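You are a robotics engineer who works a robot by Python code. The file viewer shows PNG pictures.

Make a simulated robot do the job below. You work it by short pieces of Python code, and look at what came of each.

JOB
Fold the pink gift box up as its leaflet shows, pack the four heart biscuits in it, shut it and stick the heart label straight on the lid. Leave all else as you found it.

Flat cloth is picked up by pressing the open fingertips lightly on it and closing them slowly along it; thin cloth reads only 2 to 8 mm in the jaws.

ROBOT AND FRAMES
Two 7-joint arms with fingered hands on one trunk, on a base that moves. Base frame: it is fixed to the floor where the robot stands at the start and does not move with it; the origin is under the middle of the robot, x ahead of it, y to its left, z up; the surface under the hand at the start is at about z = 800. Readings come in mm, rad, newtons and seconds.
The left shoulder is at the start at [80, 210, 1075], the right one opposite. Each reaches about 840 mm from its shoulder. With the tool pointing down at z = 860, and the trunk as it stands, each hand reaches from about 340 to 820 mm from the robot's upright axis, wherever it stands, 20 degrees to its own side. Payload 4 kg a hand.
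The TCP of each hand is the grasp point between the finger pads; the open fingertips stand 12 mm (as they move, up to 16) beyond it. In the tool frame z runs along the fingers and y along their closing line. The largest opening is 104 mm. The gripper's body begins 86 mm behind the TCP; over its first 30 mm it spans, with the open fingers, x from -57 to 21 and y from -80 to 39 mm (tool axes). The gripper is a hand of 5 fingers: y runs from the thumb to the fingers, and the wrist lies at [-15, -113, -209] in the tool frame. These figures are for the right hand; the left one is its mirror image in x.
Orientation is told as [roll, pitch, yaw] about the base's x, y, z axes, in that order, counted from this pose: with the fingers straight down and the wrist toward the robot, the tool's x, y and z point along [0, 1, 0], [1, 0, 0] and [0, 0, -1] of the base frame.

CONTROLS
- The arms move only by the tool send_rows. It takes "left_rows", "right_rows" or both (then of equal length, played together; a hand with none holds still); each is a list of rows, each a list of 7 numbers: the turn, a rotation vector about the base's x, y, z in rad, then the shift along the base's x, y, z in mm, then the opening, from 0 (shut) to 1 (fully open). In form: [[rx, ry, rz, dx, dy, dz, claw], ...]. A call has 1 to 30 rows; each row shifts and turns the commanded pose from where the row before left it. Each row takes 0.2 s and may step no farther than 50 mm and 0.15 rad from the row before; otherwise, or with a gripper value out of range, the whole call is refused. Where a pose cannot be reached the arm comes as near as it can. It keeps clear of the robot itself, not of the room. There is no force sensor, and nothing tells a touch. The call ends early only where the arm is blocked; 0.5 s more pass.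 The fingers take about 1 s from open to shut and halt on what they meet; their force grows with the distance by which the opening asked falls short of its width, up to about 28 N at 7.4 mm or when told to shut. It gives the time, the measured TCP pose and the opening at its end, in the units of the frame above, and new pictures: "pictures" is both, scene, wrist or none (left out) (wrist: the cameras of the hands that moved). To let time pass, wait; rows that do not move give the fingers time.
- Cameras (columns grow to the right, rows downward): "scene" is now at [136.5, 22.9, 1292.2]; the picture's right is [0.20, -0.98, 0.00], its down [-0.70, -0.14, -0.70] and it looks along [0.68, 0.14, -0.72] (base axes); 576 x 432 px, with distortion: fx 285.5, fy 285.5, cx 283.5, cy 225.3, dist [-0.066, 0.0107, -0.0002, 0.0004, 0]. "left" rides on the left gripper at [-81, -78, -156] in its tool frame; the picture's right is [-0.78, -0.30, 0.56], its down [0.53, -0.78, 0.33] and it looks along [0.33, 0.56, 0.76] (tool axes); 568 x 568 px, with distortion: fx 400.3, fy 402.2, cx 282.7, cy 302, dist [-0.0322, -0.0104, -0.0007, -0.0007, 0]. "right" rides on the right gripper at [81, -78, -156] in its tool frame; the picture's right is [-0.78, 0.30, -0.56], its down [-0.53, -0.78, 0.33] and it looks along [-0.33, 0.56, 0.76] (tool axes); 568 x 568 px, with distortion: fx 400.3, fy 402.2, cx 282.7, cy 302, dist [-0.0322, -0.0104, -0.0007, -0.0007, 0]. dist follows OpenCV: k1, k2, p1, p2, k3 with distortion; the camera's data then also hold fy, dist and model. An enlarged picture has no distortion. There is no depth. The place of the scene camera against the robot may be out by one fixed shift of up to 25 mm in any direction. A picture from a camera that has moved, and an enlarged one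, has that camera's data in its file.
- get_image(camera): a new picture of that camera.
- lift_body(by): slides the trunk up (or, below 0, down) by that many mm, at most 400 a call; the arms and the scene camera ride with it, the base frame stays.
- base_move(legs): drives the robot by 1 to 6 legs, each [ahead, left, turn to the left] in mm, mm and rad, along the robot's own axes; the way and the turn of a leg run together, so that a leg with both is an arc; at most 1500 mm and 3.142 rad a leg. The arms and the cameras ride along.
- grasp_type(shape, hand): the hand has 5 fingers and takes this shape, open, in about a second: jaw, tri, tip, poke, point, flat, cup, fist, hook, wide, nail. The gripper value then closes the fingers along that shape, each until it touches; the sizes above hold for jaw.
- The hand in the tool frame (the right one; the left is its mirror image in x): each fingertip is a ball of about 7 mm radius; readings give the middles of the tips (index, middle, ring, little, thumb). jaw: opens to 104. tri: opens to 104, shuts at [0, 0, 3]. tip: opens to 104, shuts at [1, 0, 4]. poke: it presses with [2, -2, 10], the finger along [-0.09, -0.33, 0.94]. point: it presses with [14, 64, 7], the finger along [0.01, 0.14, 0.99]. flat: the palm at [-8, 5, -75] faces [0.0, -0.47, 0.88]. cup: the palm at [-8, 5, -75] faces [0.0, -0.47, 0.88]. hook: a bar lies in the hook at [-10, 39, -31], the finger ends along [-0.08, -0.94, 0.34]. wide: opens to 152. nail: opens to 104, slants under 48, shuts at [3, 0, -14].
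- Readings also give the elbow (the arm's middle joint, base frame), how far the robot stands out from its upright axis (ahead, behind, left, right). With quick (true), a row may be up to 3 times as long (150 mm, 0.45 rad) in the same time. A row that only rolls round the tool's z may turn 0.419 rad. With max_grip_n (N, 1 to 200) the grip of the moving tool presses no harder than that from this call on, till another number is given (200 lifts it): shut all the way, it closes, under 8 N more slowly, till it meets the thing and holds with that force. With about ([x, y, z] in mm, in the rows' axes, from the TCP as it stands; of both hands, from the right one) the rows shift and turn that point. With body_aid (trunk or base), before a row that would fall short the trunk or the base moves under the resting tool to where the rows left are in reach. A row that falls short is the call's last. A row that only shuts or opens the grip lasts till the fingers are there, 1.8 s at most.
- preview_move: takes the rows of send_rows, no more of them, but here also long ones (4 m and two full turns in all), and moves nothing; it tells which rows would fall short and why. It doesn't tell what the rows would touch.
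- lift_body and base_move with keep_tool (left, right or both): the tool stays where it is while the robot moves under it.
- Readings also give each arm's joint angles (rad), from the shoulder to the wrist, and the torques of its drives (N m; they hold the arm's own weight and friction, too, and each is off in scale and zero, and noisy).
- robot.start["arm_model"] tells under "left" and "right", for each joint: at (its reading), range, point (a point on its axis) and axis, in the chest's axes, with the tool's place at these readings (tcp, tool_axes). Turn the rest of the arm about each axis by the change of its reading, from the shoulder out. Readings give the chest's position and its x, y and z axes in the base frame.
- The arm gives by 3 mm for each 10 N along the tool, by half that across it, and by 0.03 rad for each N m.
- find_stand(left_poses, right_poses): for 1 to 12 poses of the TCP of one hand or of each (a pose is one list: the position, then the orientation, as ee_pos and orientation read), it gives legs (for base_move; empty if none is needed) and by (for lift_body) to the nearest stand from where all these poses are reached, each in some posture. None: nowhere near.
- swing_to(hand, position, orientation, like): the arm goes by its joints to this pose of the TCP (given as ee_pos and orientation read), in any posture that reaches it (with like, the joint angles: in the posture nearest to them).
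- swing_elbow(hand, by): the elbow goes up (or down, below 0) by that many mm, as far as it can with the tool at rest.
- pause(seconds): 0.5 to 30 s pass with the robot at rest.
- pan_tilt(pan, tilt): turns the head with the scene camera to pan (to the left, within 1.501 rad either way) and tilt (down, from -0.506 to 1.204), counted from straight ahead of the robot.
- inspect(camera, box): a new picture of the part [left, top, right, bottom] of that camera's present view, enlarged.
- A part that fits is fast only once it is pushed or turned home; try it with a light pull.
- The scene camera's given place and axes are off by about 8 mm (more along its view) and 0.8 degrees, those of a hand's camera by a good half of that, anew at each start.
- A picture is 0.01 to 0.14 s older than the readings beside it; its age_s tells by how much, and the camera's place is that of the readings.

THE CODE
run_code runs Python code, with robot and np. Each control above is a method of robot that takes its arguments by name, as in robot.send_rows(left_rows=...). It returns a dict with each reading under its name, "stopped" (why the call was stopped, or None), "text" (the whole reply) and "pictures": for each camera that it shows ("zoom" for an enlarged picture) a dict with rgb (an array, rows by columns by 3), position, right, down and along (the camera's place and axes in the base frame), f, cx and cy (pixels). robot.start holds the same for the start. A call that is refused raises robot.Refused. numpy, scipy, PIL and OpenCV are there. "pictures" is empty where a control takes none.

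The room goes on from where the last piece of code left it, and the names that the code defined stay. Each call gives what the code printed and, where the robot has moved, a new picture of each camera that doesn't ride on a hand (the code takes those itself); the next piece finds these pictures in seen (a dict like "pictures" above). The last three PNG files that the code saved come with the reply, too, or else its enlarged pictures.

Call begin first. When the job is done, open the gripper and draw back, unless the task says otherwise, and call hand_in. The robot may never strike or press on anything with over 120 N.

Request:
begin()

```text
The code runs in /workdir/runs/start0.
t: 0.0
left_ee_pos: [467.1, 346.9, 986.1]
left_orientation: [-0.001, 0.002, 0.001]
left_finger_gap: 103.7
left_shape: jaw
left_fingertips: [[-5.3, 58.3, 3.2], [11.1, 58.9, 3.8], [28.3, 59.9, -0.2], [43.6, 57.1, -19.2], [0.9, -59.1, 2.6]]
left_joint angles: [0.932, 1.131, -0.501, 1.833, 0.883, -2.014, 0.194]
left_joint torques: [-0.4, 11.83, 2.97, 1.92, -0.01, 0.77, 0.09]
left_elbow: [227.5, 427.7, 930.9]
right_ee_pos: [453.4, -14.3, 1037.7]
right_orientation: [-0.001, 0.002, -0.001]
right_finger_gap: 103.8
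right_shape: jaw
right_fingertips: [[6.2, 58.1, 2.5], [-11.4, 59.4, 4.4], [-28.4, 58.9, 0.1], [-43.2, 57.6, -19.0], [-0.9, -58.8, 2.5]]
right_joint angles: [-1.047, 1.323, 0.51, 1.73, -1.079, -2.012, -0.213]
right_joint torques: [0.41, 8.2, -2.21, 1.13, 0.21, 0.8, 0.0]
right_elbow: [214.5, 42.5, 985.2]
trunk travel left (down, up): [-450.0, 390.0]
robot x, y, heading: [0.4, -0.7, -0.005]
stands out: [543.0, 270.0, 499.0, 296.0]
chest position: [2.4, 2.7, 1073.6]
chest axes: [[1.0, 0.0, -0.0024], [0.0, 1.0, -0.0016], [0.0024, 0.0016, 1.0]]
head pan, tilt: [0.199, 0.798]
at 0 s; pictures: scene
```

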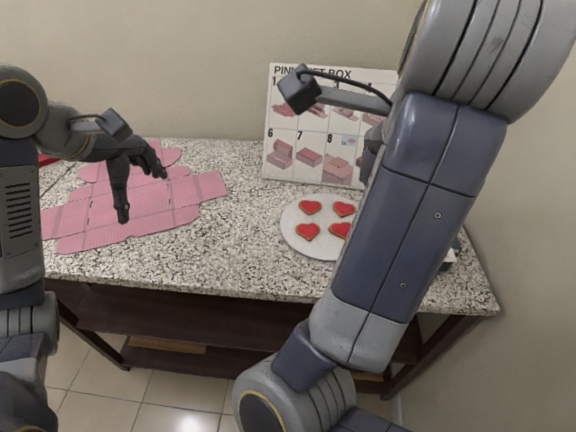

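```python
from PIL import Image
import json
print(robot.start.keys())
print(json.dumps(robot.start['arm_model'],default=lambda o:np.array(o).tolist())[:4000])
for c in ['left','right']:
    r=robot.get_image(camera=c)
    p=r['pictures'][c]
    Image.fromarray(p['rgb']).save(f'{c}.png')
    print({k:v for k,v in p.items() if k!='rgb'})
print(r.keys())
```

```text
dict_keys(['stopped', 'text', 't', 'left_ee_pos', 'left_orientation', 'left_finger_gap', 'left_shape', 'left_fingertips', 'left_joint angles', 'left_joint torques', 'left_elbow', 'right_ee_pos', 'right_orientation', 'right_finger_gap', 'right_shape', 'right_fingertips', 'right_joint angles', 'right_joint torques', 'right_elbow', 'trunk travel left (down, up)', 'robot x, y, heading', 'stands out', 'chest position', 'chest axes', 'head pan, tilt', 'pictures', 'arm_model'])
{"left": {"at": [0.93253, 1.1308, -0.50178, 1.83207, 0.88244, -2.01394, 0.19408], "range": [[-1.8675, 1.8675], [-1.15192, 2.16421], [-2.56563, 2.56563], [0.03491, 2.56563], [-2.86234, 2.86234], [-2.00713, 2.00713], [-3.00197, 3.00197]], "point": [[77.3, 208.1, 70.6], [77.5, 208.2, 0.6], [126.1, 273.7, -37.5], [227.3, 426.2, -142.3], [256.7, 395.2, -54.0], [347.8, 359.2, 124.9], [390.1, 359.4, 69.2]], "axis": [[-0.0024, -0.0016, 1.0], [0.8032, -0.5958, 0.0009], [-0.54, -0.7274, 0.4235], [0.5832, -0.6861, -0.4349], [-0.4468, 0.1762, -0.8771], [-0.1534, -0.981, -0.1189], [-0.6047, -0.0019, 0.7964]], "slides": [false, false, false, false, false, false, false], "tcp": [462.0, 344.7, -83.9], "tool_axes": [[-0.0001, 1.0, 0.0023], [1.0, 0.0001, 0.0036], [0.0036, 0.0023, -1.0]]}, "right": {"at": [-1.0465, 1.32296, 0.51016, 1.72927, -1.07931, -2.01324, -0.21223], "range": [[-1.8675, 1.8675], [-1.15192, 2.16421], [-2.56563, 2.56563], [0.03491, 2.56563], [-2.86234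, 2.86234], [-2.00713, 2.00713], [-3.00197, 3.00197]], "point": [[77.3, -211.9, 69.9], [77.5, -211.8, -0.1], [121.2, -136.2, -21.9], [212.7, 41.3, -89.9], [244.1, 6.5, -3.8], [334.8, -32.7, 174.7], [377.1, -32.6, 119.0]], "axis": [[0.0024, 0.0016, -1.0], [0.8657, -0.5005, 0.0012], [0.4858, 0.8397, -0.2428], [0.6966, -0.5398, -0.4726], [0.4446, -0.1923, 0.8749], [-0.1677, -0.9773, -0.1295], [0.6048, 0.0018, -0.7964]], "slides": [false, false, false, false, false, false, false], "tcp": [449.0, -17.3, -34.0], "tool_axes": [[-0.0001, 1.0, 0.0022], [1.0, 0.0001, 0.0038], [0.0038, 0.0022, -1.0]]}}
{'position': array([ 390.7,  265.8, 1144.2]), 'right': array([-0.2981, -0.7762, -0.5556]), 'down': array([-0.7768,  0.5355, -0.3312]), 'along': array([ 0.5546,  0.3329, -0.7626]), 'f': 400.3, 'cx': 282.7, 'cy': 302.0, 'fy': 402.2, 'dist': array([-0.0322, -0.0104, -0.0007, -0.0007,  0.    ]), 'model': 'radial', 'age_s': 0.105}
{'position': array([ 374.8,   67.5, 1194.1]), 'right': array([ 0.2964, -0.7754,  0.5576]), 'down': array([-0.7776, -0.5349, -0.3305]), 'along': array([ 0.5545, -0.3355, -0.7615]), 'f': 400.3, 'cx': 282.7, 'cy': 302.0, 'fy': 402.2, 'dist': array([-0.0322, -0.0104, -0.0007, -0.0007,  0.    ]), 'model': 'radial', 'age_s': 0.092}
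dict_keys(['stopped', 'text', 'taken', 'pictures'])
at 0 s; pictures: left.png, right.png
```

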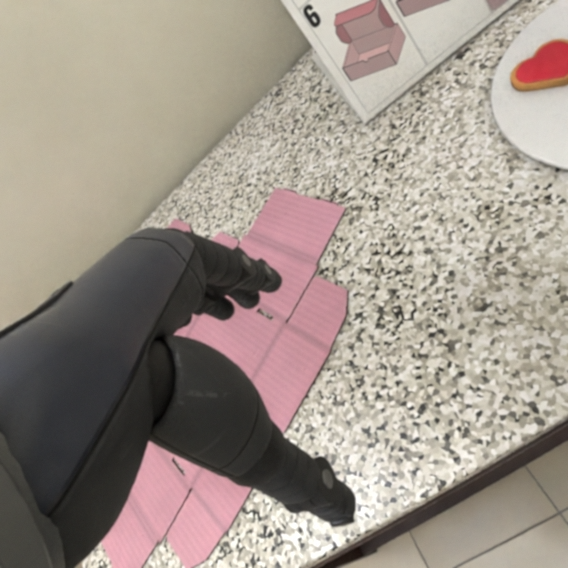

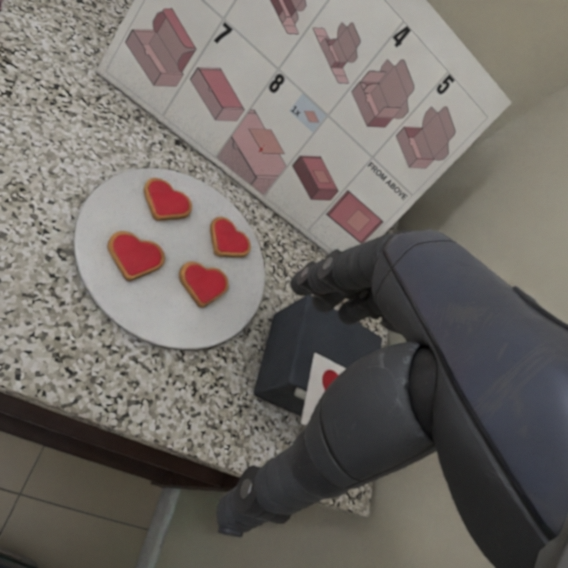

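```python
import cv2, time
from scipy.spatial.transform import Rotation as Rot
np.set_printoptions(precision=1,suppress=True,linewidth=150)
R0=np.array([[0,1,0],[1,0,0],[0,0,-1.]]).T
def Rof(o): return Rot.from_euler('xyz',o).as_matrix()@R0
def oof(R): return Rot.from_matrix(R@R0.T).as_euler('xyz')
def KD(p):
    K=np.array([[p['f'],0,p['cx']],[0,p.get('fy',p['f']),p['cy']],[0,0,1.]])
    d=np.array(p.get('dist',np.zeros(5)),float) if p.get('dist',None) is not None else np.zeros(5)
    return K,d
def ray(p,uv):
    K,d=KD(p)
    n=cv2.undistortPoints(np.array([[uv]],float),K,d)[0,0]
    v=np.array(p['right'])*n[0]+np.array(p['down'])*n[1]+np.array(p['along'])
    return np.array(p['position'],float),v/np.linalg.norm(v)
def onz(p,uv,z=800):
    o,v=ray(p,uv); return o+v*(z-o[2])/v[2]
def proj(p,X):
    X=np.atleast_2d(np.array(X,float))-np.array(p['position'])
    C=np.stack([X@p['right'],X@p['down'],X@p['along']],1)
    K,d=KD(p)
    return cv2.projectPoints(C,np.zeros(3),np.zeros(3),K,d)[0][:,0]
def tri(obs):
    A=np.zeros((3,3));b=np.zeros(3);L=[]
    for p,uv in obs:
        o,v=ray(p,uv);M=np.eye(3)-np.outer(v,v);A+=M;b+=M@o;L.append((o,M))
    X=np.linalg.solve(A,b)
    return X,[round(float(np.linalg.norm(M@(X-o))),1) for o,M in L]
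def save(p,name,s=1):
    im=Image.fromarray(p['rgb'] if isinstance(p,dict) else p)
    if s!=1: im=im.resize((int(im.width*s),int(im.height*s)),Image.BICUBIC)
    im.save(name+'.png')
sc=robot.start['pictures']['scene']
for uv in [(500,312),(45,280),(262,143),(160,140),(262,180),(320,230),(55,252),(228,195),(150,140)]:
    print(uv,onz(sc,uv))
print(onz(sc,(403,420),0),onz(sc,(398,395),0))
```

```text
(500, 312) [ 459.6 -336.2  800. ]
(45, 280) [347.4 577.4 800. ]
(262, 143) [967.8 263.3 800. ]
(160, 140) [923.4 617.5 800. ]
(262, 180) [768.4 211.8 800. ]
(320, 230) [606.5  28.8 800. ]
(55, 252) [417.4 612.1 800. ]
(228, 195) [686.1 285.  800. ]
(150, 140) [917.5 653.  800. ]
[ 422.6 -395.1    0. ] [ 510.9 -380.3    0. ]
at 0 s; pictures: none, as the robot has not moved
```

```python
S=dict(robot.start)
CL={'left':1.0,'right':1.0}
def upd(r):
    global S
    for k,v in r.items():
        if k not in('pictures',): S[k]=v
    if r.get('stopped'): print('STOPPED:',r['stopped'])
    return r
def pos(h): return np.array(S[h+'_ee_pos'],float)
def ori(h): return Rof(S[h+'_orientation'])
def st(h=None):
    for hh in ([h] if h else ['left','right']):
        print(hh,pos(hh),np.round(S[hh+'_orientation'],3).tolist(),'gap',S[hh+'_finger_gap'],'q',np.round(S[hh+'_joint angles'],2).tolist(),'elb',S[hh+'_elbow'])
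def seg(p0,Ra,p1,Rb,c0,c1,step=40,ast=0.12,n=None):
    rv=Rot.from_matrix(Rb@Ra.T).as_rotvec(); d=np.array(p1,float)-p0
    if n is None: n=max(1,int(np.ceil(np.linalg.norm(d)/step)),int(np.ceil(np.linalg.norm(rv)/ast)))
    return [list(rv/n)+list(d/n)+[float(c0+(c1-c0)*(i+1)/n)] for i in range(n)]
def send(L=None,Rr=None,**kw):
    n=max(len(L or []),len(Rr or []))
    if L and len(L)<n: L=L+[[0]*6+[L[-1][6]]]*(n-len(L))
    if Rr and len(Rr)<n: Rr=Rr+[[0]*6+[Rr[-1][6]]]*(n-len(Rr))
    for i in range(0,n,30):
        a=dict(kw)
        if L: a['left_rows']=[[float(x) for x in r] for r in L[i:i+30]]
        if Rr: a['right_rows']=[[float(x) for x in r] for r in Rr[i:i+30]]
        r=upd(robot.send_rows(**a))
        if L: CL['left']=a['left_rows'][-1][6]
        if Rr: CL['right']=a['right_rows'][-1][6]
        if r.get('stopped'): break
    return r
def rows_to(h,p=None,R=None,c=None,step=40,ast=0.12,n=None):
    p0=pos(h);Ra=ori(h)
    if p is None:p=p0
    if R is None:R=Ra
    elif np.shape(R)==(3,):R=Rof(R)
    if c is None:c=CL[h]
    return seg(p0,Ra,p,R,CL[h],c,step,ast,n)
def go(h,p=None,R=None,c=None,step=40,ast=0.12,n=None,**kw):
    rows=rows_to(h,p,R,c,step,ast,n)
    r=send(L=rows,**kw) if h=='left' else send(Rr=rows,**kw)
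    return r
r=go('right',[430,-230,1080],[0,0,0]); print(r['text'])
r=go('left',[400,520,1080],[0,0,0]); st()
```

```text
t: 1.7
left_ee_pos: [466.1, 347.3, 988.5]
left_orientation: [-0.001, 0.002, 0.001]
left_finger_gap: 103.7
left_shape: jaw
left_fingertips: [[-5.3, 58.3, 3.2], [11.1, 58.9, 3.8], [28.3, 59.9, -0.2], [43.6, 57.1, -19.2], [0.9, -59.1, 2.6]]
left_joint angles: [0.93, 1.119, -0.497, 1.834, 0.874, -2.014, 0.187]
left_joint torques: [0.06, 11.56, 2.12, 1.83, -0.09, 0.89, 0.04]
left_elbow: [229.6, 425.3, 931.3]
right_ee_pos: [428.7, -228.3, 1080.5]
right_orientation: [-0.001, 0.002, -0.001]
right_finger_gap: 103.8
right_shape: jaw
right_fingertips: [[6.2, 58.1, 2.5], [-11.4, 59.4, 4.4], [-28.4, 58.9, 0.1], [-43.2, 57.6, -19.0], [-0.9, -58.8, 2.5]]
right_joint angles: [-0.75, 1.759, 0.794, 1.901, -1.389, -1.97, -1.042]
right_joint torques: [-0.2, 6.38, -2.72, -1.7, 0.71, 0.46, 0.05]
right_elbow: [288.2, 2.3, 1123.1]
right joints allow a turn about the tool's z of: [1.92, 0.0]
trunk travel left (down, up): [-450.0, 390.0]
robot x, y, heading: [0.4, -0.7, -0.005]
stands out: [543.0, 270.0, 496.0, 300.0]
chest position: [3.3, 0.1, 1078.0]
chest axes: [[1.0, 0.0, -0.0023], [0.0, 1.0, -0.0007], [0.0023, 0.0007, 1.0]]
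head pan, tilt: [0.199, 0.798]
left [ 398.8  519.4 1080.8] [-0.001, 0.002, 0.001] gap 103.7 q [1.48, 1.57, -0.68, 1.37, 1.47, -1.8, -0.15] elb [93.7, 509.5, 1060.3]
right [ 428.7 -227.  1078.3] [-0.001, 0.002, -0.001] gap 103.8 q [-0.75, 1.76, 0.79, 1.9, -1.39, -1.97, -1.04] elb [285.1, 4.1, 1115.9]
at 4 s; pictures: scene
```

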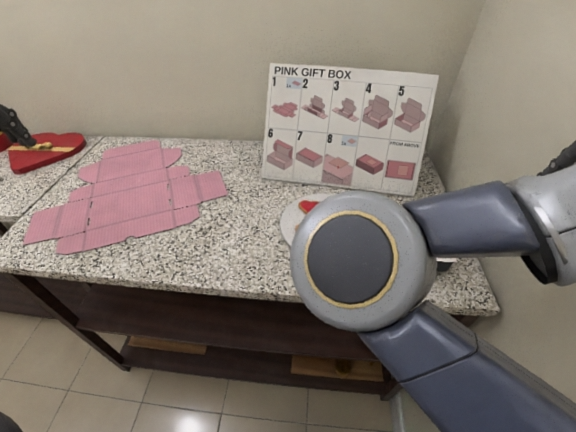

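```python
def zoom(cam,box,name=None):
    r=robot.inspect(camera=cam,box=[int(b) for b in box]); p=r['pictures']['zoom']
    if name: save(p,name)
    return p
z1=zoom('scene',[255,55,445,200],'z1');print(z1['rgb'].shape)
z2=zoom('scene',[262,70,365,135],'z2')
z3=zoom('scene',[350,70,445,140],'z3')
```

```text
(435, 576, 3)
at 4 s; pictures: z1.png, z2.png, z3.png
```

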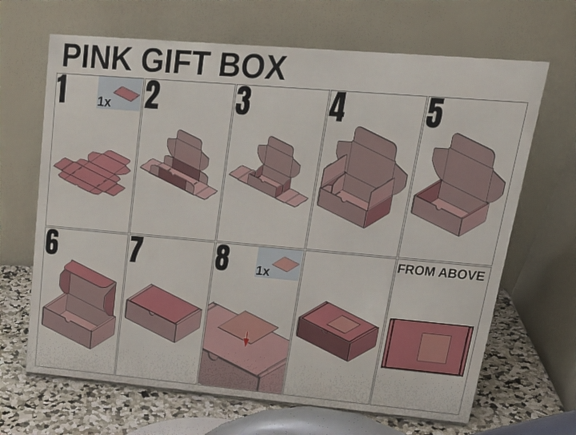

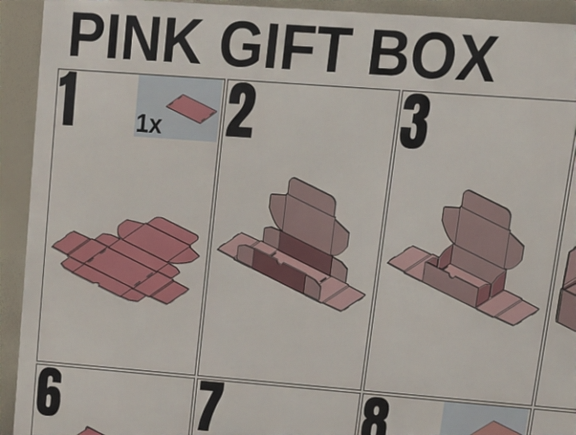

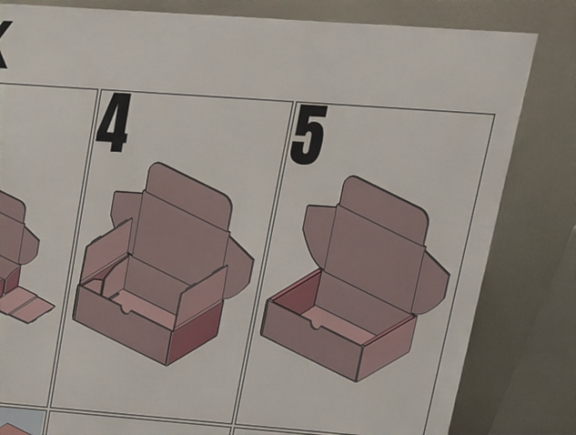

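```python
z1=zoom('scene',[296,85,364,130],'z1')
z2=zoom('scene',[260,130,330,180],'z2')
z3=zoom('scene',[320,135,425,195],'z3')
```

```text
at 4 s; pictures: z1.png, z2.png, z3.png
```

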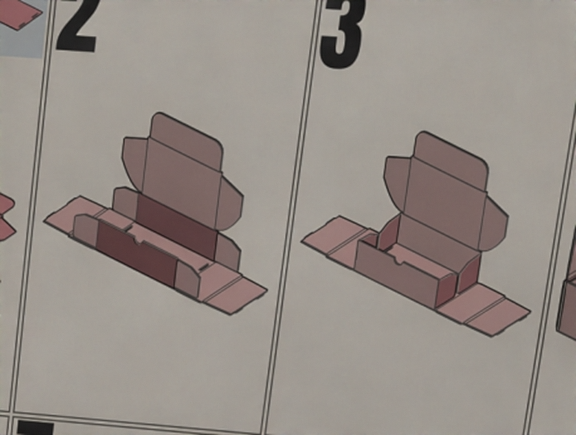

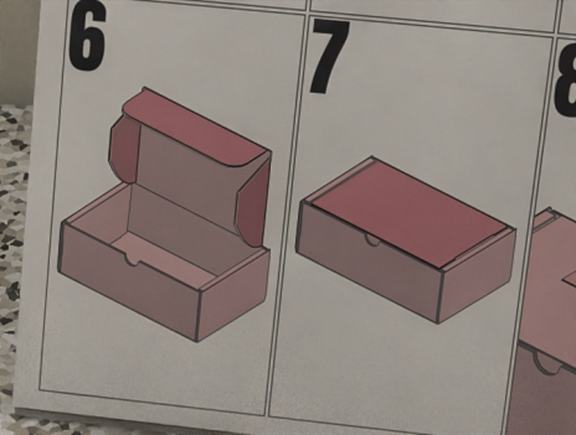

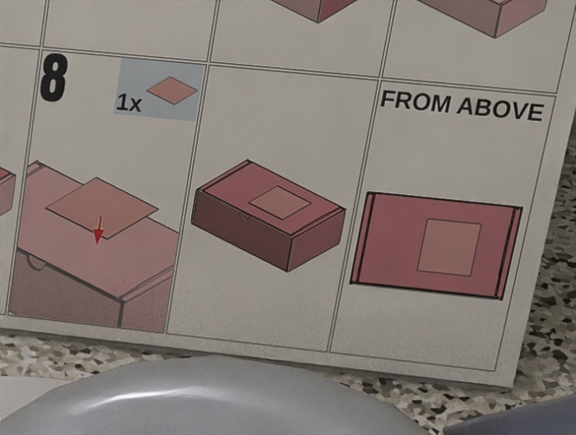

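```python
z1=zoom('scene',[15,125,240,270],'z1')
z2=zoom('scene',[264,92,306,126],'z2')
z3=zoom('scene',[358,88,430,136],'z3')
```

```text
at 4 s; pictures: z1.png, z2.png, z3.png
```

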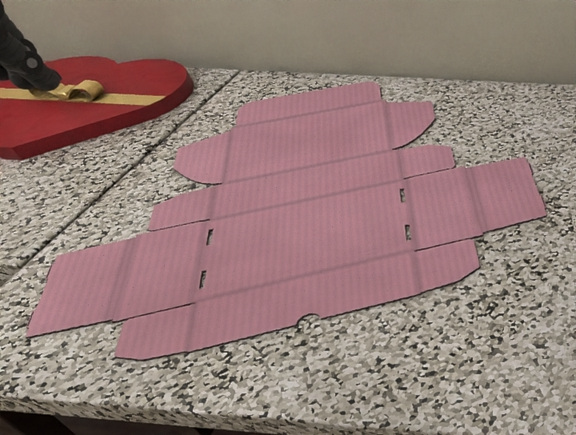

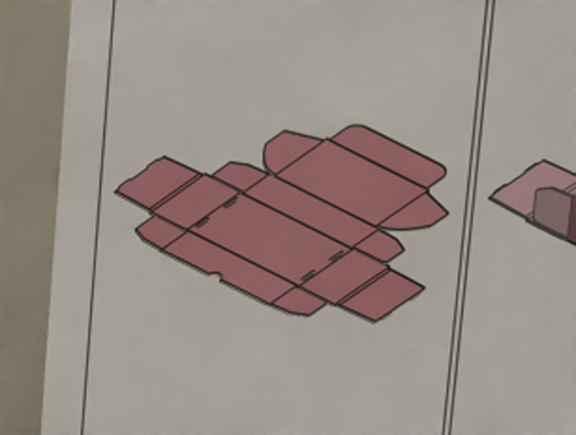

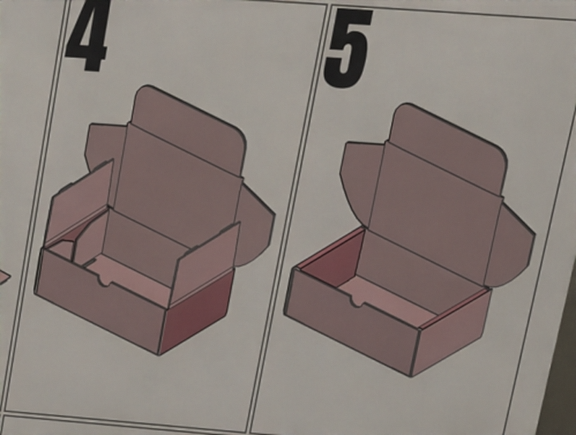

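```python
def ortho(p,x0,x1,y0,y1,z=800,s=1.5,grid=50,name=None,T=None):
    # picture: up = +x, left = +y ; T optional 4x4 frame
    xs=np.arange(x1,x0,-1/s); ys=np.arange(y1,y0,-1/s)
    X,Y=np.meshgrid(xs,ys,indexing='ij')
    P=np.stack([X.ravel(),Y.ravel(),np.full(X.size,z)],1)
    if T is not None: P=P@T[:3,:3].T+T[:3,3]
    Q=P-np.array(p['position'])
    C=np.stack([Q@p['right'],Q@p['down'],Q@p['along']],1)
    K,d=KD(p)
    x=C[:,0]/C[:,2];y=C[:,1]/C[:,2];r2=x*x+y*y
    k=1+d[0]*r2+d[1]*r2**2+d[4]*r2**3
    xd=x*k+2*d[2]*x*y+d[3]*(r2+2*x*x); yd=y*k+d[2]*(r2+2*y*y)+2*d[3]*x*y
    u=K[0,0]*xd+K[0,2];v=K[1,1]*yd+K[1,2]
    u[(C[:,2]<=0)|(r2>3)]=-10
    im=cv2.remap(p['rgb'],u.reshape(X.shape).astype('f'),v.reshape(X.shape).astype('f'),cv2.INTER_CUBIC)
    if grid:
        ov=im.copy()
        for gx in np.arange(np.ceil(x0/grid)*grid,x1,grid):
            r=int(round((x1-gx)*s));cv2.line(ov,(0,r),(im.shape[1],r),(0,255,255),1)
        for gy in np.arange(np.ceil(y0/grid)*grid,y1,grid):
            c=int(round((y1-gy)*s));cv2.line(ov,(c,0),(c,im.shape[0]),(0,255,255),1)
        im=cv2.addWeighted(ov,0.35,im,0.65,0)
        for gx in np.arange(np.ceil(x0/grid)*grid,x1,grid):
            r=int(round((x1-gx)*s));cv2.putText(im,str(int(gx)),(2,r-2),0,0.4,(0,0,255),1)
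        for gy in np.arange(np.ceil(y0/grid)*grid,y1,grid):
            c=int(round((y1-gy)*s));cv2.putText(im,str(int(gy)),(c+2,12),0,0.4,(0,0,255),1)
    if name: save(im,name)
    return im
def pic(cam,name=None,s=1):
    p=robot.get_image(camera=cam)['pictures'][cam]
    if name: save(p,name,s)
    return p
r=upd(robot.pan_tilt(pan=0.7,tilt=0.75))
p=r['pictures']['scene']
ortho(p,250,1050,0,1100,s=1,name='o');
```

```text
at 5 s; pictures: scene, o.png
```

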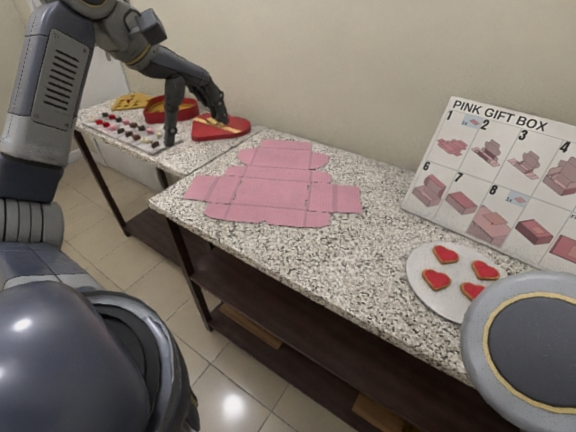

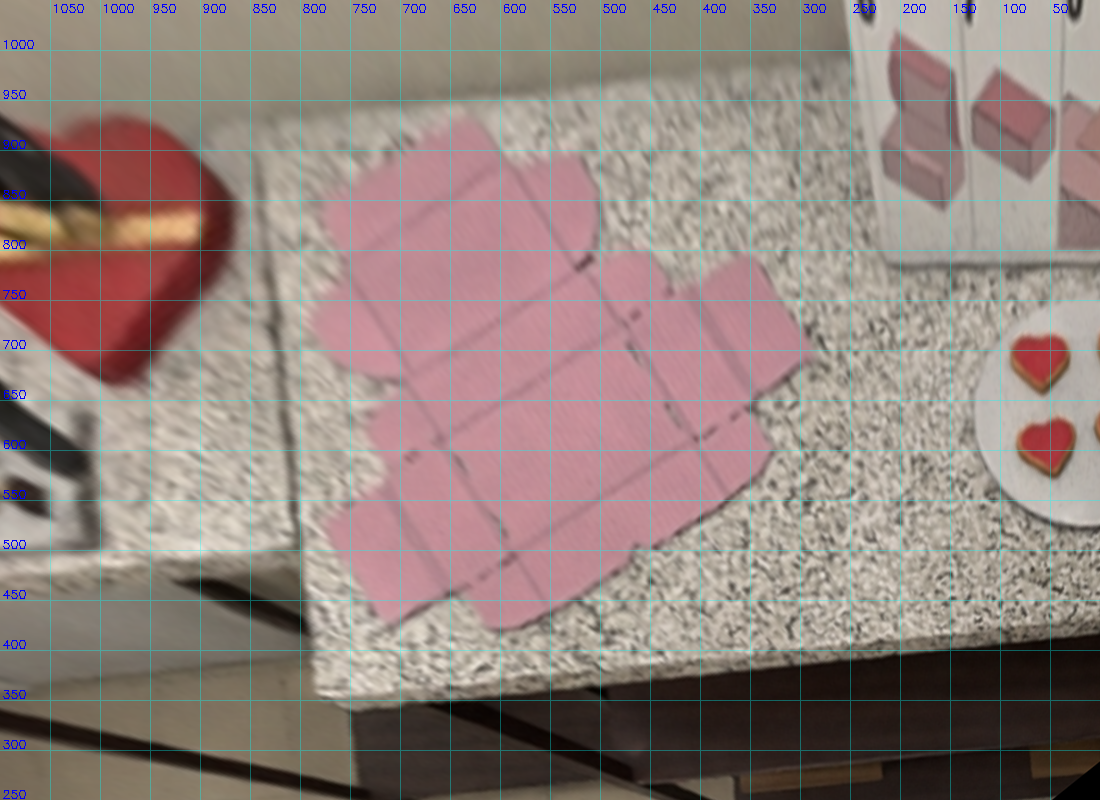

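```python
r=upd(robot.lift_body(by=220)); st()
go('right',[400,-260,1120],[0,0,0]); go('left',[400,380,1120],[0,0,0]); st()
r=upd(robot.base_move(legs=[[0,440,0],[10,0,0.09]])); print(r['text'])
r=upd(robot.pan_tilt(pan=0.1,tilt=1.0))
```

```text
left [ 400.3  521.6 1300.5] [-0.001, 0.002, 0.001] gap 103.7 q [1.49, 1.58, -0.69, 1.37, 1.48, -1.79, -0.15] elb [91.3, 509.4, 1278.5]
right [ 429.6 -226.9 1299.2] [-0.001, 0.002, -0.001] gap 103.8 q [-0.75, 1.76, 0.79, 1.89, -1.39, -1.97, -1.04] elb [287.8, 5.4, 1339.6]
left [ 399.2  377.8 1117.6] [0.005, -0.004, 0.003] gap 103.7 q [1.57, 1.06, -1.05, 2.07, 1.12, -1.6, 0.2] elb [59.9, 467.7, 1139.8]
right [ 402.  -262.1 1123. ] [0.002, -0.001, -0.001] gap 103.8 q [-0.8, 1.61, 1.4, 2.26, -1.06, -1.59, -1.42] elb [273.3, 20.5, 1301.5]
t: 16.3
left_ee_pos: [371.2, 844.0, 1118.9]
left_orientation: [0.002, -0.005, 0.095]
left_finger_gap: 103.7
left_shape: jaw
left_fingertips: [[-5.3, 58.3, 3.2], [11.1, 58.9, 3.8], [28.3, 59.9, -0.2], [43.6, 57.1, -19.2], [0.9, -59.1, 2.6]]
left_joint angles: [1.573, 1.058, -1.047, 2.066, 1.124, -1.599, 0.195]
left_joint torques: [-0.36, 9.4, 3.99, 2.0, 0.06, 0.7, 0.17]
left_elbow: [25.2, 899.0, 1136.2]
right_ee_pos: [434.9, 208.8, 1122.2]
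right_orientation: [0.002, -0.005, 0.096]
right_finger_gap: 103.8
right_shape: jaw
right_fingertips: [[6.2, 58.1, 2.5], [-11.4, 59.4, 4.4], [-28.4, 58.9, 0.1], [-43.2, 57.6, -19.0], [-0.9, -58.8, 2.5]]
right_joint angles: [-0.806, 1.607, 1.405, 2.262, -1.059, -1.593, -1.424]
right_joint torques: [0.97, 6.04, -3.0, -0.08, 0.76, 0.02, -0.03]
right_elbow: [281.1, 475.9, 1304.2]
trunk travel left (down, up): [-670.0, 170.0]
robot x, y, heading: [6.6, 432.9, 0.096]
stands out: [478.0, 270.0, 537.0, 324.0]
chest position: [10.5, 433.2, 1295.0]
chest axes: [[0.9955, 0.0952, -0.0024], [-0.0952, 0.9955, -0.0019], [0.0022, 0.0021, 1.0]]
head pan, tilt: [0.698, 0.75]
at 18 s; pictures: scene
```

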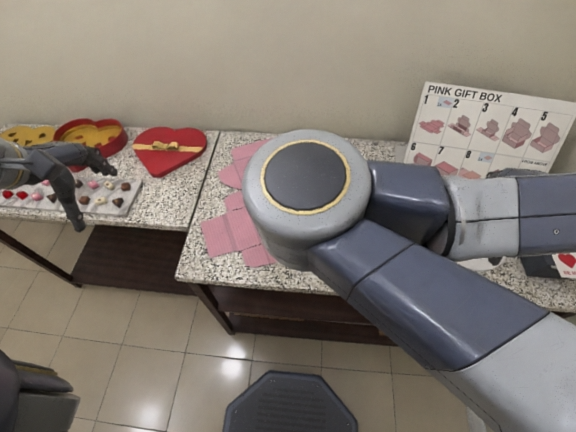

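```python
AM=robot.start['arm_model']
def fk(h,q):
    m=AM[h];R=np.eye(3);t=np.zeros(3);pts=[];ax=[]
    for i in range(7):
        a=np.array(m['axis'][i]);a=a/np.linalg.norm(a);p=np.array(m['point'][i])
        pts.append(R@p+t);ax.append(R@a)
        Ri=Rot.from_rotvec(a*(q[i]-m['at'][i])).as_matrix()
        t=t+R@(p-Ri@p);R=R@Ri
    return R@np.array(m['tcp'])+t,R@np.array(m['tool_axes']).T,np.array(pts),np.array(ax)
def chest():
    return np.array(S['chest position'],float),np.array(S['chest axes'],float).T
def fkw(h,q,ch=None):
    c,A=ch or chest();p,R,pts,ax=fk(h,q)
    return A@p+c,A@R,pts@A.T+c,ax@A.T
from scipy.optimize import least_squares
def ik(h,p,R,q0,w=0.02,ch=None):
    lo,hi=np.array(AM[h]['range']).T
    q0=np.clip(q0,lo+1e-3,hi-1e-3)
    def f(q):
        pp,RR,_,_=fkw(h,q,ch)
        return np.r_[(pp-p)/100,Rot.from_matrix(RR@R.T).as_rotvec()*2,w*(q-q0)]
    s=least_squares(f,q0,bounds=(lo,hi))
    pp,RR,pts,_=fkw(h,s.x,ch)
    return s.x,np.linalg.norm(pp-p),np.linalg.norm(Rot.from_matrix(RR@R.T).as_rotvec()),pts
for h in ['left','right']:
    p,R,pts,_=fkw(h,S[h+'_joint angles']);print(p,oof(R).round(3).tolist(),pts)
rng=np.random.default_rng(0)
for k in range(12):
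    lo,hi=np.array(AM['right']['range']).T
    q,e,ea,pts=ik('right',np.array([450,100,1120.]),Rof([0,0,0.096]),rng.uniform(lo,hi),w=0.003)
    if e<3: print(q.round(2).tolist(),pts[3])
```

```text
[ 369.6  842.5 1121.6] [0.005, -0.007, 0.098] [[  69.3  646.7 1366.3]
 [  69.3  646.8 1296.3]
 [  61.7  724.9 1252.2]
 [  27.1  900.4 1140.5]
 [  95.3  870.3 1204.2]
 [ 253.9  845.1 1330.1]
 [ 296.1  849.6 1274.5]]
[ 432.2  206.1 1123.8] [0.004, -0.005, 0.097] [[ 109.3  228.6 1366.1]
 [ 109.3  228.6 1296.1]
 [ 165.2  299.1 1299.5]
 [ 280.2  475.9 1303.8]
 [ 279.7  378.2 1311.1]
 [ 319.8  179.3 1332.3]
 [ 362.   183.6 1276.7]]
[1.67, 2.16, -1.82, 2.05, 1.8, -0.49, 0.36] [  88.   -17.2 1468. ]
[1.01, 0.69, -0.37, 2.05, -2.45, 2.01, 3.0] [ 211.6   83.8 1053.3]
[1.04, 0.71, -0.41, 2.05, 0.71, -2.01, -0.1] [ 210.3   76.6 1057.2]
[-0.34, 1.64, 1.47, 2.05, 2.11, 1.7, 1.49] [ 372.5  372.7 1315.5]
[1.01, 0.69, -0.37, 2.05, -2.45, 2.01, 3.0] [ 211.6   83.8 1053.3]
[-0.35, 1.86, 1.61, 2.05, -1.17, -1.5, -1.75] [ 360.4  369.2 1383.1]
[1.42, 0.93, -0.9, 2.05, -2.14, 1.74, -3.0] [ 150.3   -1.8 1107.4]
[1.72, 1.95, -1.66, 2.05, -1.52, 0.71, -2.73] [  75.6  -48.4 1408.2]
[1.67, 2.16, -1.82, 2.05, -1.34, 0.49, -2.78] [  88.   -17.2 1468. ]
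[-1.56, -1.15, 2.01, 2.05, 1.17, -1.51, 0.26] [ 114.4  -42.5 1166.3]
[1.64, 1.3, -1.26, 2.05, 1.26, -1.35, 0.32] [  96.5  -59.5 1211.2]
at 18 s; pictures: none, as the robot has not moved
```

```python
r=upd(robot.swing_to(hand='right',position=[430,110,1130],orientation=[0,0,0.096],like=[1.57,1.1,-1.05,2.05,1.12,-1.5,0.1])); st()
p=pic('scene')
ortho(p,300,1000,200,900,s=1.4,name='o');
```

```text
left [ 372.1  843.5 1119.3] [0.004, -0.005, 0.095] gap 103.7 q [1.57, 1.06, -1.05, 2.06, 1.12, -1.6, 0.2] elb [25.9, 902.9, 1141.3]
right [ 430.1  109.7 1129.7] [0.001, 0.0, 0.099] gap 103.8 q [1.55, 1.06, -1.0, 2.12, 1.15, -1.66, 0.25] elb [120.2, -29.5, 1140.4]
at 24 s; pictures: scene, o.png
```

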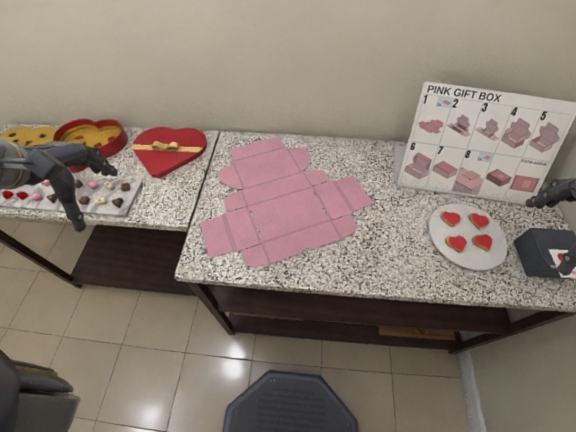

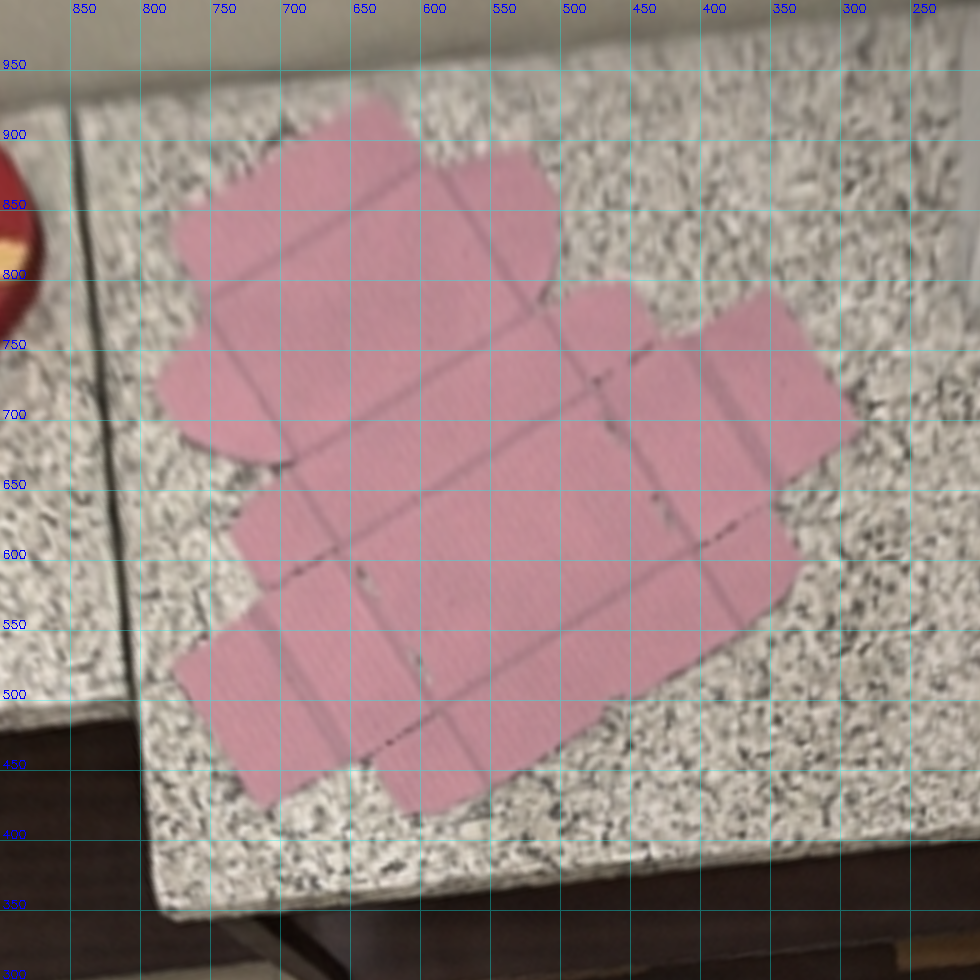

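```python
def frame(x,y,yaw,z=0):
    T=np.eye(4);T[:3,:3]=Rot.from_euler('z',yaw).as_matrix();T[:3,3]=[x,y,z];return T
def W(T,p): return T[:3,:3]@np.array(p,float)+T[:3,3]
def Wi(T,p): return T[:3,:3].T@(np.array(p,float)-T[:3,3])
def zoomat(cam,X,half,name=None,p=None):
    p=p or pic(cam)
    u,v=proj(p,X)[0];H,Wd=p['rgb'].shape[:2]
    hx=half;hy=half*H/Wd
    u=np.clip(u,hx,Wd-hx);v=np.clip(v,hy,H-hy)
    return zoom(cam,[u-hx,v-hy,u+hx,v+hy],name)
T0=frame(609,532,np.radians(32))
za=zoom('scene',[195,130,385,272],'za')
print({k:v for k,v in za.items() if k!='rgb'})
ortho(za,-160,360,-280,280,z=802,s=1.9,T=T0,name='o');
```

```text
{'position': array([ 127.9,  450.8, 1493. ]), 'right': array([ 0.2, -1. , -0. ]), 'down': array([-0.8, -0.2, -0.5]), 'along': array([ 0.5,  0.1, -0.8]), 'f': 853.0, 'cx': 268.0, 'cy': 291.6, 'age_s': 0.095}
at 24 s; pictures: za.png, o.png
```

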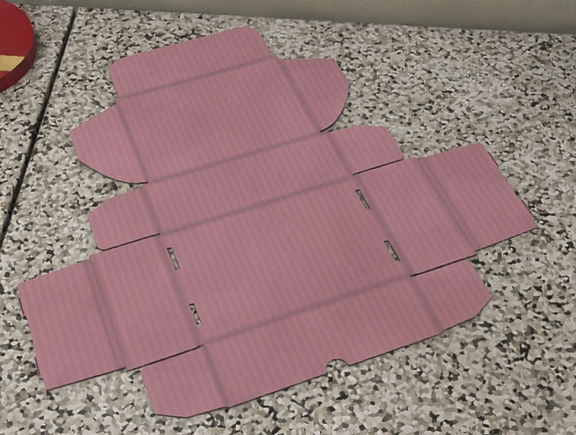

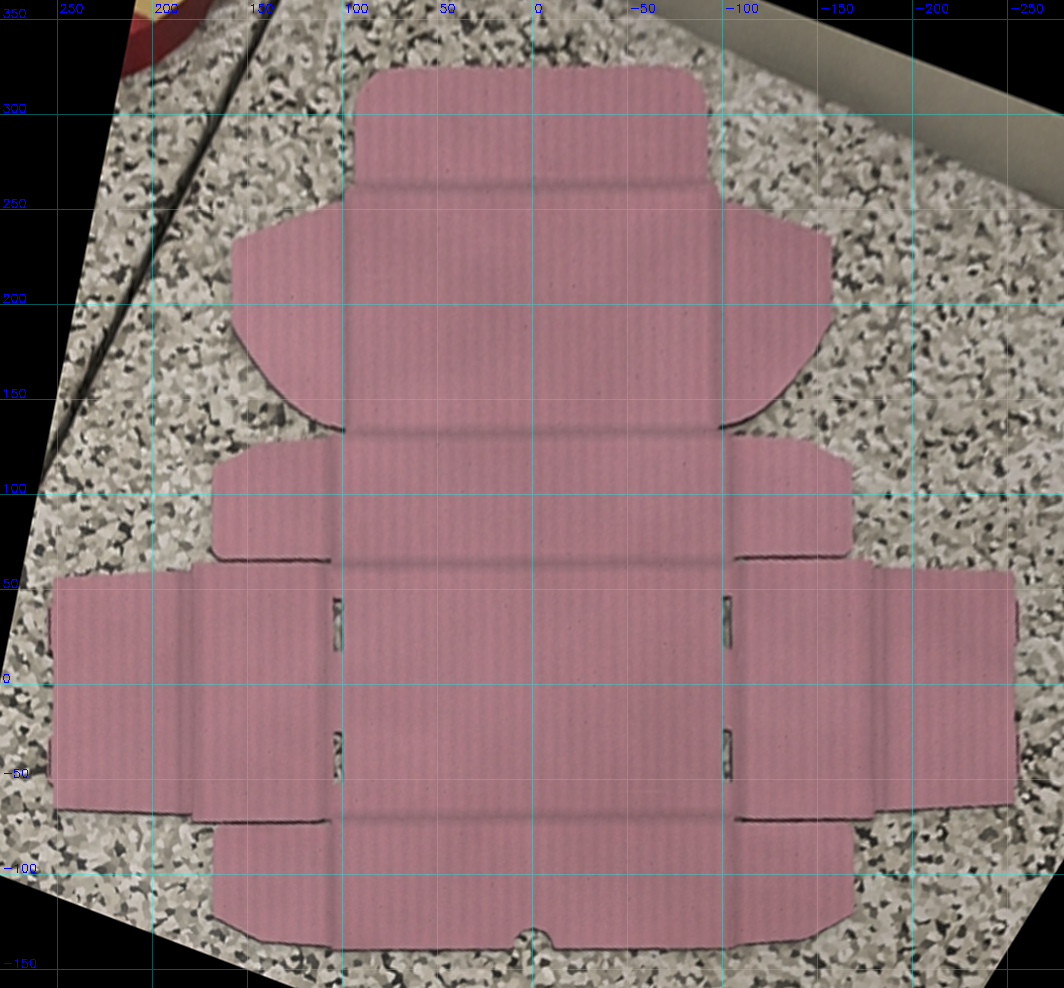

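```python
TY=0.093
def Rt(roll=0,pitch=0,yaw=0): return Rof([np.radians(roll),np.radians(pitch),np.radians(yaw)+TY])
go('right',[450,380,1150],Rt(0,0,70))
r=upd(robot.grasp_type(shape='nail',hand='right'));print(S['right_fingertips'],S['right_finger_gap'])
for c in [1,0.6,0.45,0.3,0.15,0]:
    go('right',c=c,n=3);print(c,S['right_fingertips'],S['right_finger_gap'])
go('right',c=0.35,n=3)
st()
zoomat('scene',pos('right')+[0,0,30],80,'z1');pic('right','z2');
```

```text
[[-0.4, 58.2, 3.5], [-9.2, -3.8, -45.1], [-24.9, -7.4, -53.6], [-36.4, -8.7, -56.2], [-0.9, -58.8, 2.5]] 103.4
1 [[0.1, 58.0, 2.2], [-9.4, -3.8, -47.5], [-25.3, -6.4, -55.0], [-36.6, -7.5, -61.9], [0.3, -58.8, 1.7]] 104.0
0.6 [[1.7, 28.6, -3.7], [-9.6, -4.5, -49.6], [-25.9, -6.4, -58.2], [-36.7, -7.5, -64.5], [0.4, -29.9, -2.1]] 63.5
0.45 [[0.8, 30.0, -14.0], [-8.7, -4.7, -47.1], [-25.0, -6.5, -54.8], [-37.1, -8.2, -61.1], [0.8, -30.4, -14.8]] 46.2
0.3 [[3.0, 22.2, -14.0], [-9.0, -3.6, -47.5], [-25.0, -6.5, -54.8], [-36.8, -8.4, -62.3], [1.2, -24.0, -15.5]] 31.1
0.15 [[3.6, 15.4, -14.1], [-9.0, -4.2, -47.0], [-25.1, -6.9, -56.3], [-36.0, -8.4, -61.9], [3.6, -15.5, -15.0]] 15.9
0 [[4.2, 4.2, -14.3], [-7.9, -3.9, -49.9], [-24.7, -7.0, -58.0], [-36.1, -7.9, -64.5], [1.9, -6.6, -15.1]] 0.1
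left [ 370.8  843.7 1118.8] [0.002, -0.005, 0.095] gap 103.7 q [1.57, 1.06, -1.04, 2.07, 1.13, -1.6, 0.2] elb [24.7, 902.5, 1139.1]
right [ 448.6  381.8 1150.1] [0.0, 0.001, 1.31] gap 36.4 q [0.75, 1.26, -1.04, 1.83, 1.53, -1.52, -0.23] elb [320.2, 40.9, 1193.5]
at 40 s; pictures: scene, z1.png, z2.png
```

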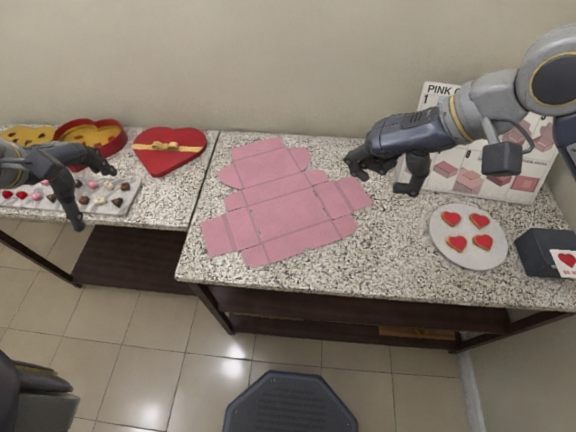

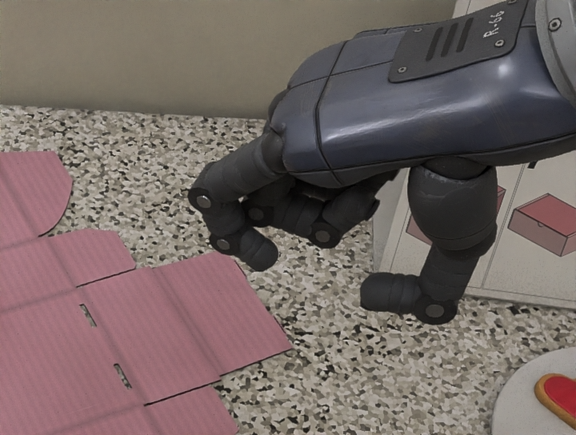

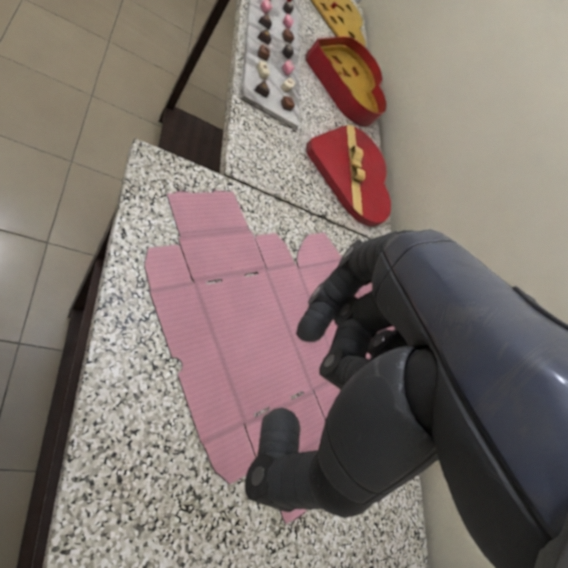

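```python
go('right',[470,420,1230],Rt(0,-45,0)@np.eye(3))
cam=np.array(seen['scene']['position'])
# tool x toward camera
P=np.array([470,450,1230.]);d=cam-P;d/=np.linalg.norm(d)
x=d; y=np.array([0,1,0.]);y=y-x*(x@y);y/=np.linalg.norm(y);z=np.cross(x,y)
print(x,y,z)
for sgn in (1,-1):
    Rn=np.stack([x*sgn,y,z*sgn],1);print(oof(Rn),Rn[:,2])
```

```text
[-0.8  0.   0.6] [ 0.  1. -0.] [-0.6 -0.  -0.8]
[0.7 0.  1.6] [-0.6 -0.  -0.8]
[-2.5  0.   1.6] [0.6 0.  0.8]
at 43 s; pictures: scene
```

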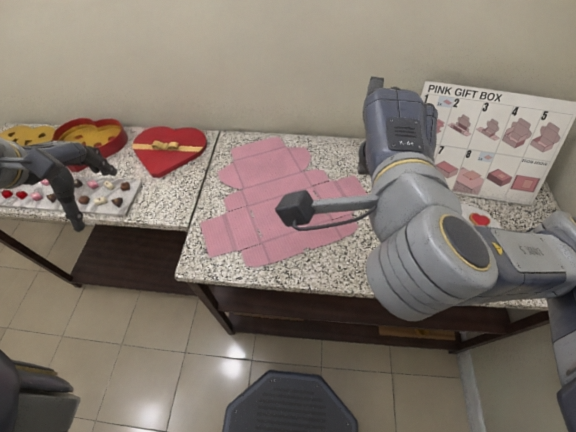

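```python
P=np.array([480,450,1200.]);d=cam-P;d/=np.linalg.norm(d)
z=np.array([0,1,0.]);z-=d*(d@z);z/=np.linalg.norm(z)
Rn=np.stack([d,np.cross(z,d),z],1)
def prev(h,rows):
    r=robot.preview_move(**{h+'_rows':[[float(x) for x in q] for q in rows]});return r['text']
print(prev('right',rows_to('right',P,Rn)))
```

```text
every row is in reach
right fingertips at the last pose, as now bent (base frame): [[494.0, 435.0, 1221.0], [483.0, 402.0, 1192.0], [493.0, 393.0, 1180.0], [501.0, 387.0, 1172.0], [461.0, 434.0, 1182.0]]
at 43 s; pictures: scene
```

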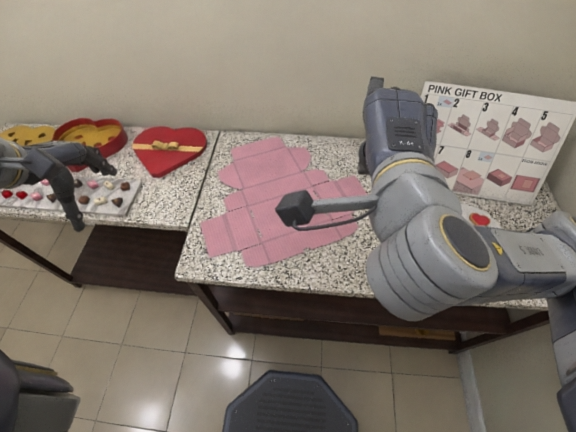

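```python
go('right',P,Rn);st('right')
def toolT(h):
    T=np.eye(4);T[:3,:3]=ori(h);T[:3,3]=pos(h);return T
def sideview(h,half=100):
    z=zoomat('scene',W(toolT(h),[0,-10,-50]),half)
    T=toolT(h)@np.array([[0,0,1,0],[0,1,0,0],[-1,0,0,0],[0,0,0,1.]])  # x' = -z , y' = y
    return ortho(z,-30,150,-100,110,z=0,s=2.4,grid=20,T=T)
ims=[]
for sh,c in [('nail',0.4),('tip',0.3),('jaw',0.3),('poke',1),('point',1),('flat',1)]:
    upd(robot.grasp_type(shape=sh,hand='right'));CL['right']=1
    go('right',c=c,n=4);print(sh,S['right_fingertips'])
    ims.append(sideview('right'))
save(np.vstack([np.hstack(ims[:3]),np.hstack(ims[3:])]),'shapes')
```

```text
right [ 478.1  448.8 1198.6] [1.559, -0.872, 0.004] gap 36.4 q [1.15, 0.82, -1.73, 1.72, 0.18, 0.61, 1.52] elb [198.7, 25.8, 1093.1]
nail [[1.9, 27.8, -14.1], [-9.6, -4.0, -46.7], [-25.7, -7.6, -56.0], [-37.1, -7.9, -62.0], [0.9, -28.7, -14.8]]
tip [[0.6, 22.1, 3.5], [-9.6, -4.0, -46.7], [-25.8, -7.3, -55.6], [-36.8, -7.5, -62.6], [-0.3, -22.9, 3.4]]
jaw [[6.2, 22.7, 4.1], [-10.8, 23.2, 4.1], [-26.9, 23.6, 0.2], [-43.1, 26.2, -11.7], [0.8, -22.9, 2.9]]
poke [[1.2, 0.4, 3.2], [-8.7, -4.0, -47.1], [-25.2, -7.7, -54.8], [-37.7, -8.7, -62.7], [5.9, -4.1, -41.7]]
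point [[12.6, 62.9, 0.2], [-9.8, -7.8, -58.6], [-24.8, -10.7, -63.3], [-36.7, -11.0, -65.8], [18.5, 31.0, -27.4]]
flat [[12.1, 95.9, -24.1], [-10.6, 106.0, -19.1], [-32.1, 97.2, -23.5], [-55.1, 75.9, -35.5], [39.7, 56.8, -47.3]]
at 67 s; pictures: scene, shapes.png
```

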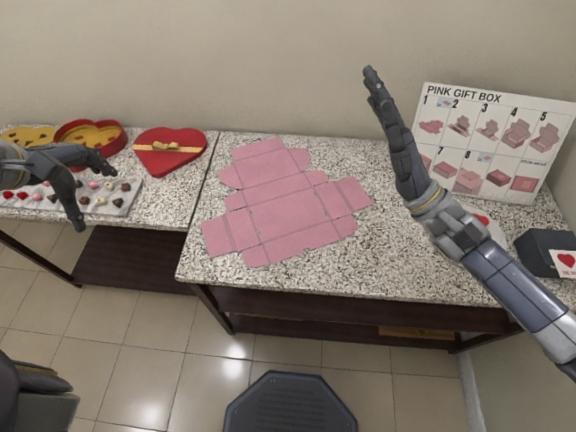

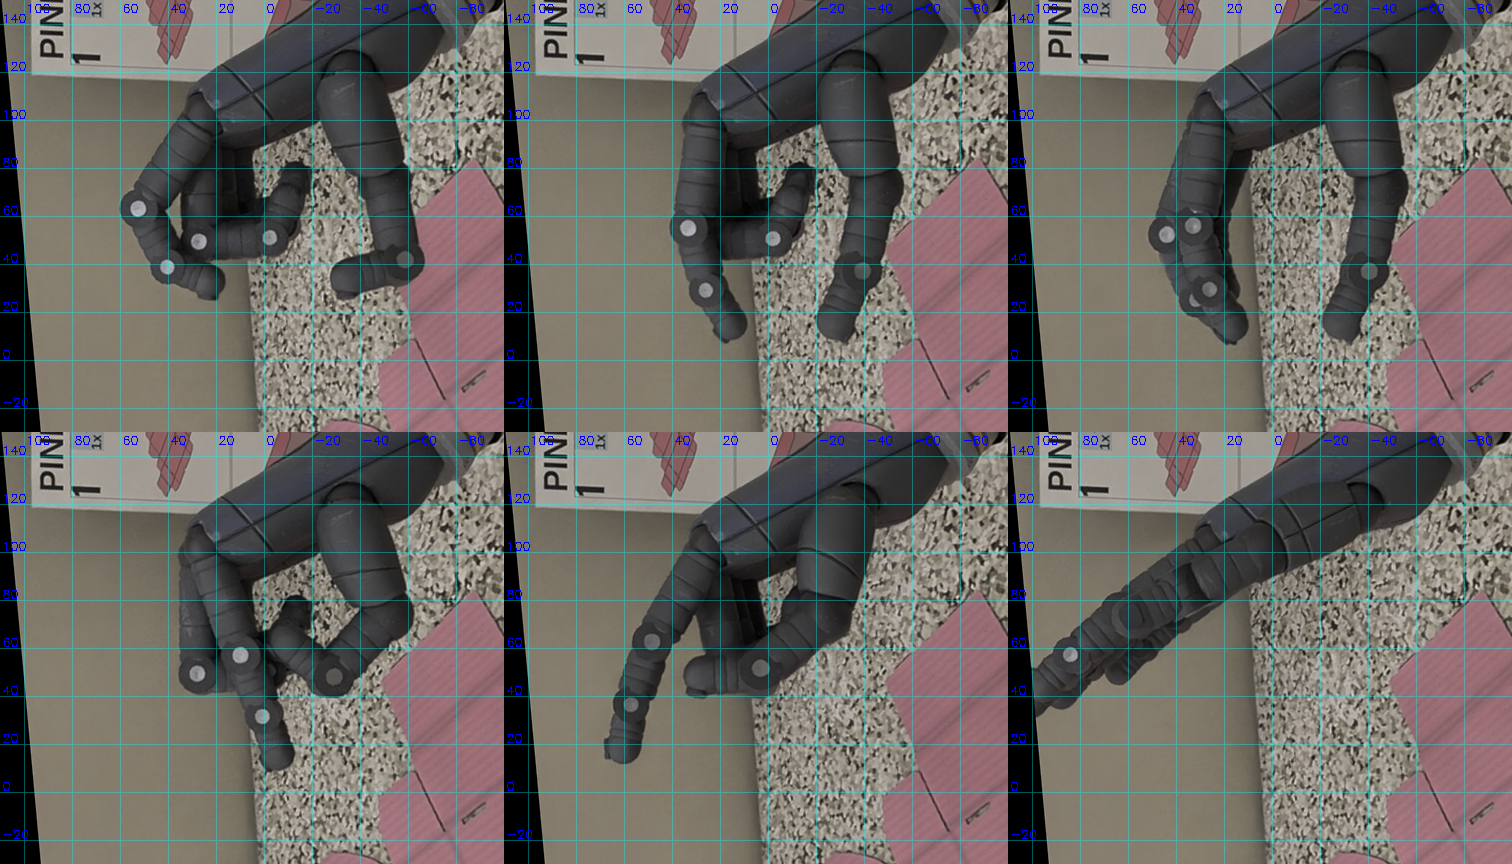

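```python
upd(robot.grasp_type(shape='poke',hand='right'));upd(robot.grasp_type(shape='poke',hand='left'));CL['right']=CL['left']=1
go('right',[450,200,1120],Rt(0,0,20))
CAL=[]
def snap(h):
    p=pic(h);p=dict(p);p['cam']=h;p['T']=toolT(h);return p
for P,o in [([520,330,960],(0,0,20)),([560,400,930],(0,0,60)),([560,380,950],(0,0,100)),([560,330,1000],(0,15,30)),([600,400,920],(-25,0,40)),([520,300,930],(0,-15,0)),([560,420,960],(20,0,70))]:
    go('right',P,Rt(*o));upd(robot.pause(seconds=0.5));CAL.append(snap('right'))
go('right',[430,110,1130],Rt(0,0,10))
go('left',[450,650,1100],Rt(0,0,-20))
for P,o in [([480,560,960],(0,0,-20)),([520,480,930],(0,0,-60)),([520,480,950],(0,0,-100)),([520,520,1000],(0,15,-30)),([560,460,920],(25,0,-40)),([480,540,930],(0,-15,0)),([520,440,960],(-20,0,-70))]:
    go('left',P,Rt(*o));upd(robot.pause(seconds=0.5));CAL.append(snap('left'))
go('left',[380,780,1130],Rt(0,0,-10));st()
save(np.vstack([np.hstack([cv2.resize(p['rgb'],(220,220)) for p in CAL[i:i+7]]) for i in (0,7)]),'cal')
```

```text
left [ 376.7  783.3 1129.9] [0.005, 0.003, -0.08] gap 0.1 q [1.68, 1.82, -1.49, 2.13, 1.6, -0.9, 0.36] elb [-8.9, 927.6, 1363.0]
right [ 430.   107.3 1130.4] [0.004, 0.003, 0.273] gap 0.2 q [1.2, 0.8, -0.52, 2.05, -2.15, 2.0, 3.02] elb [194.5, 39.6, 1072.8]
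at 116 s; pictures: scene, cal.png
```

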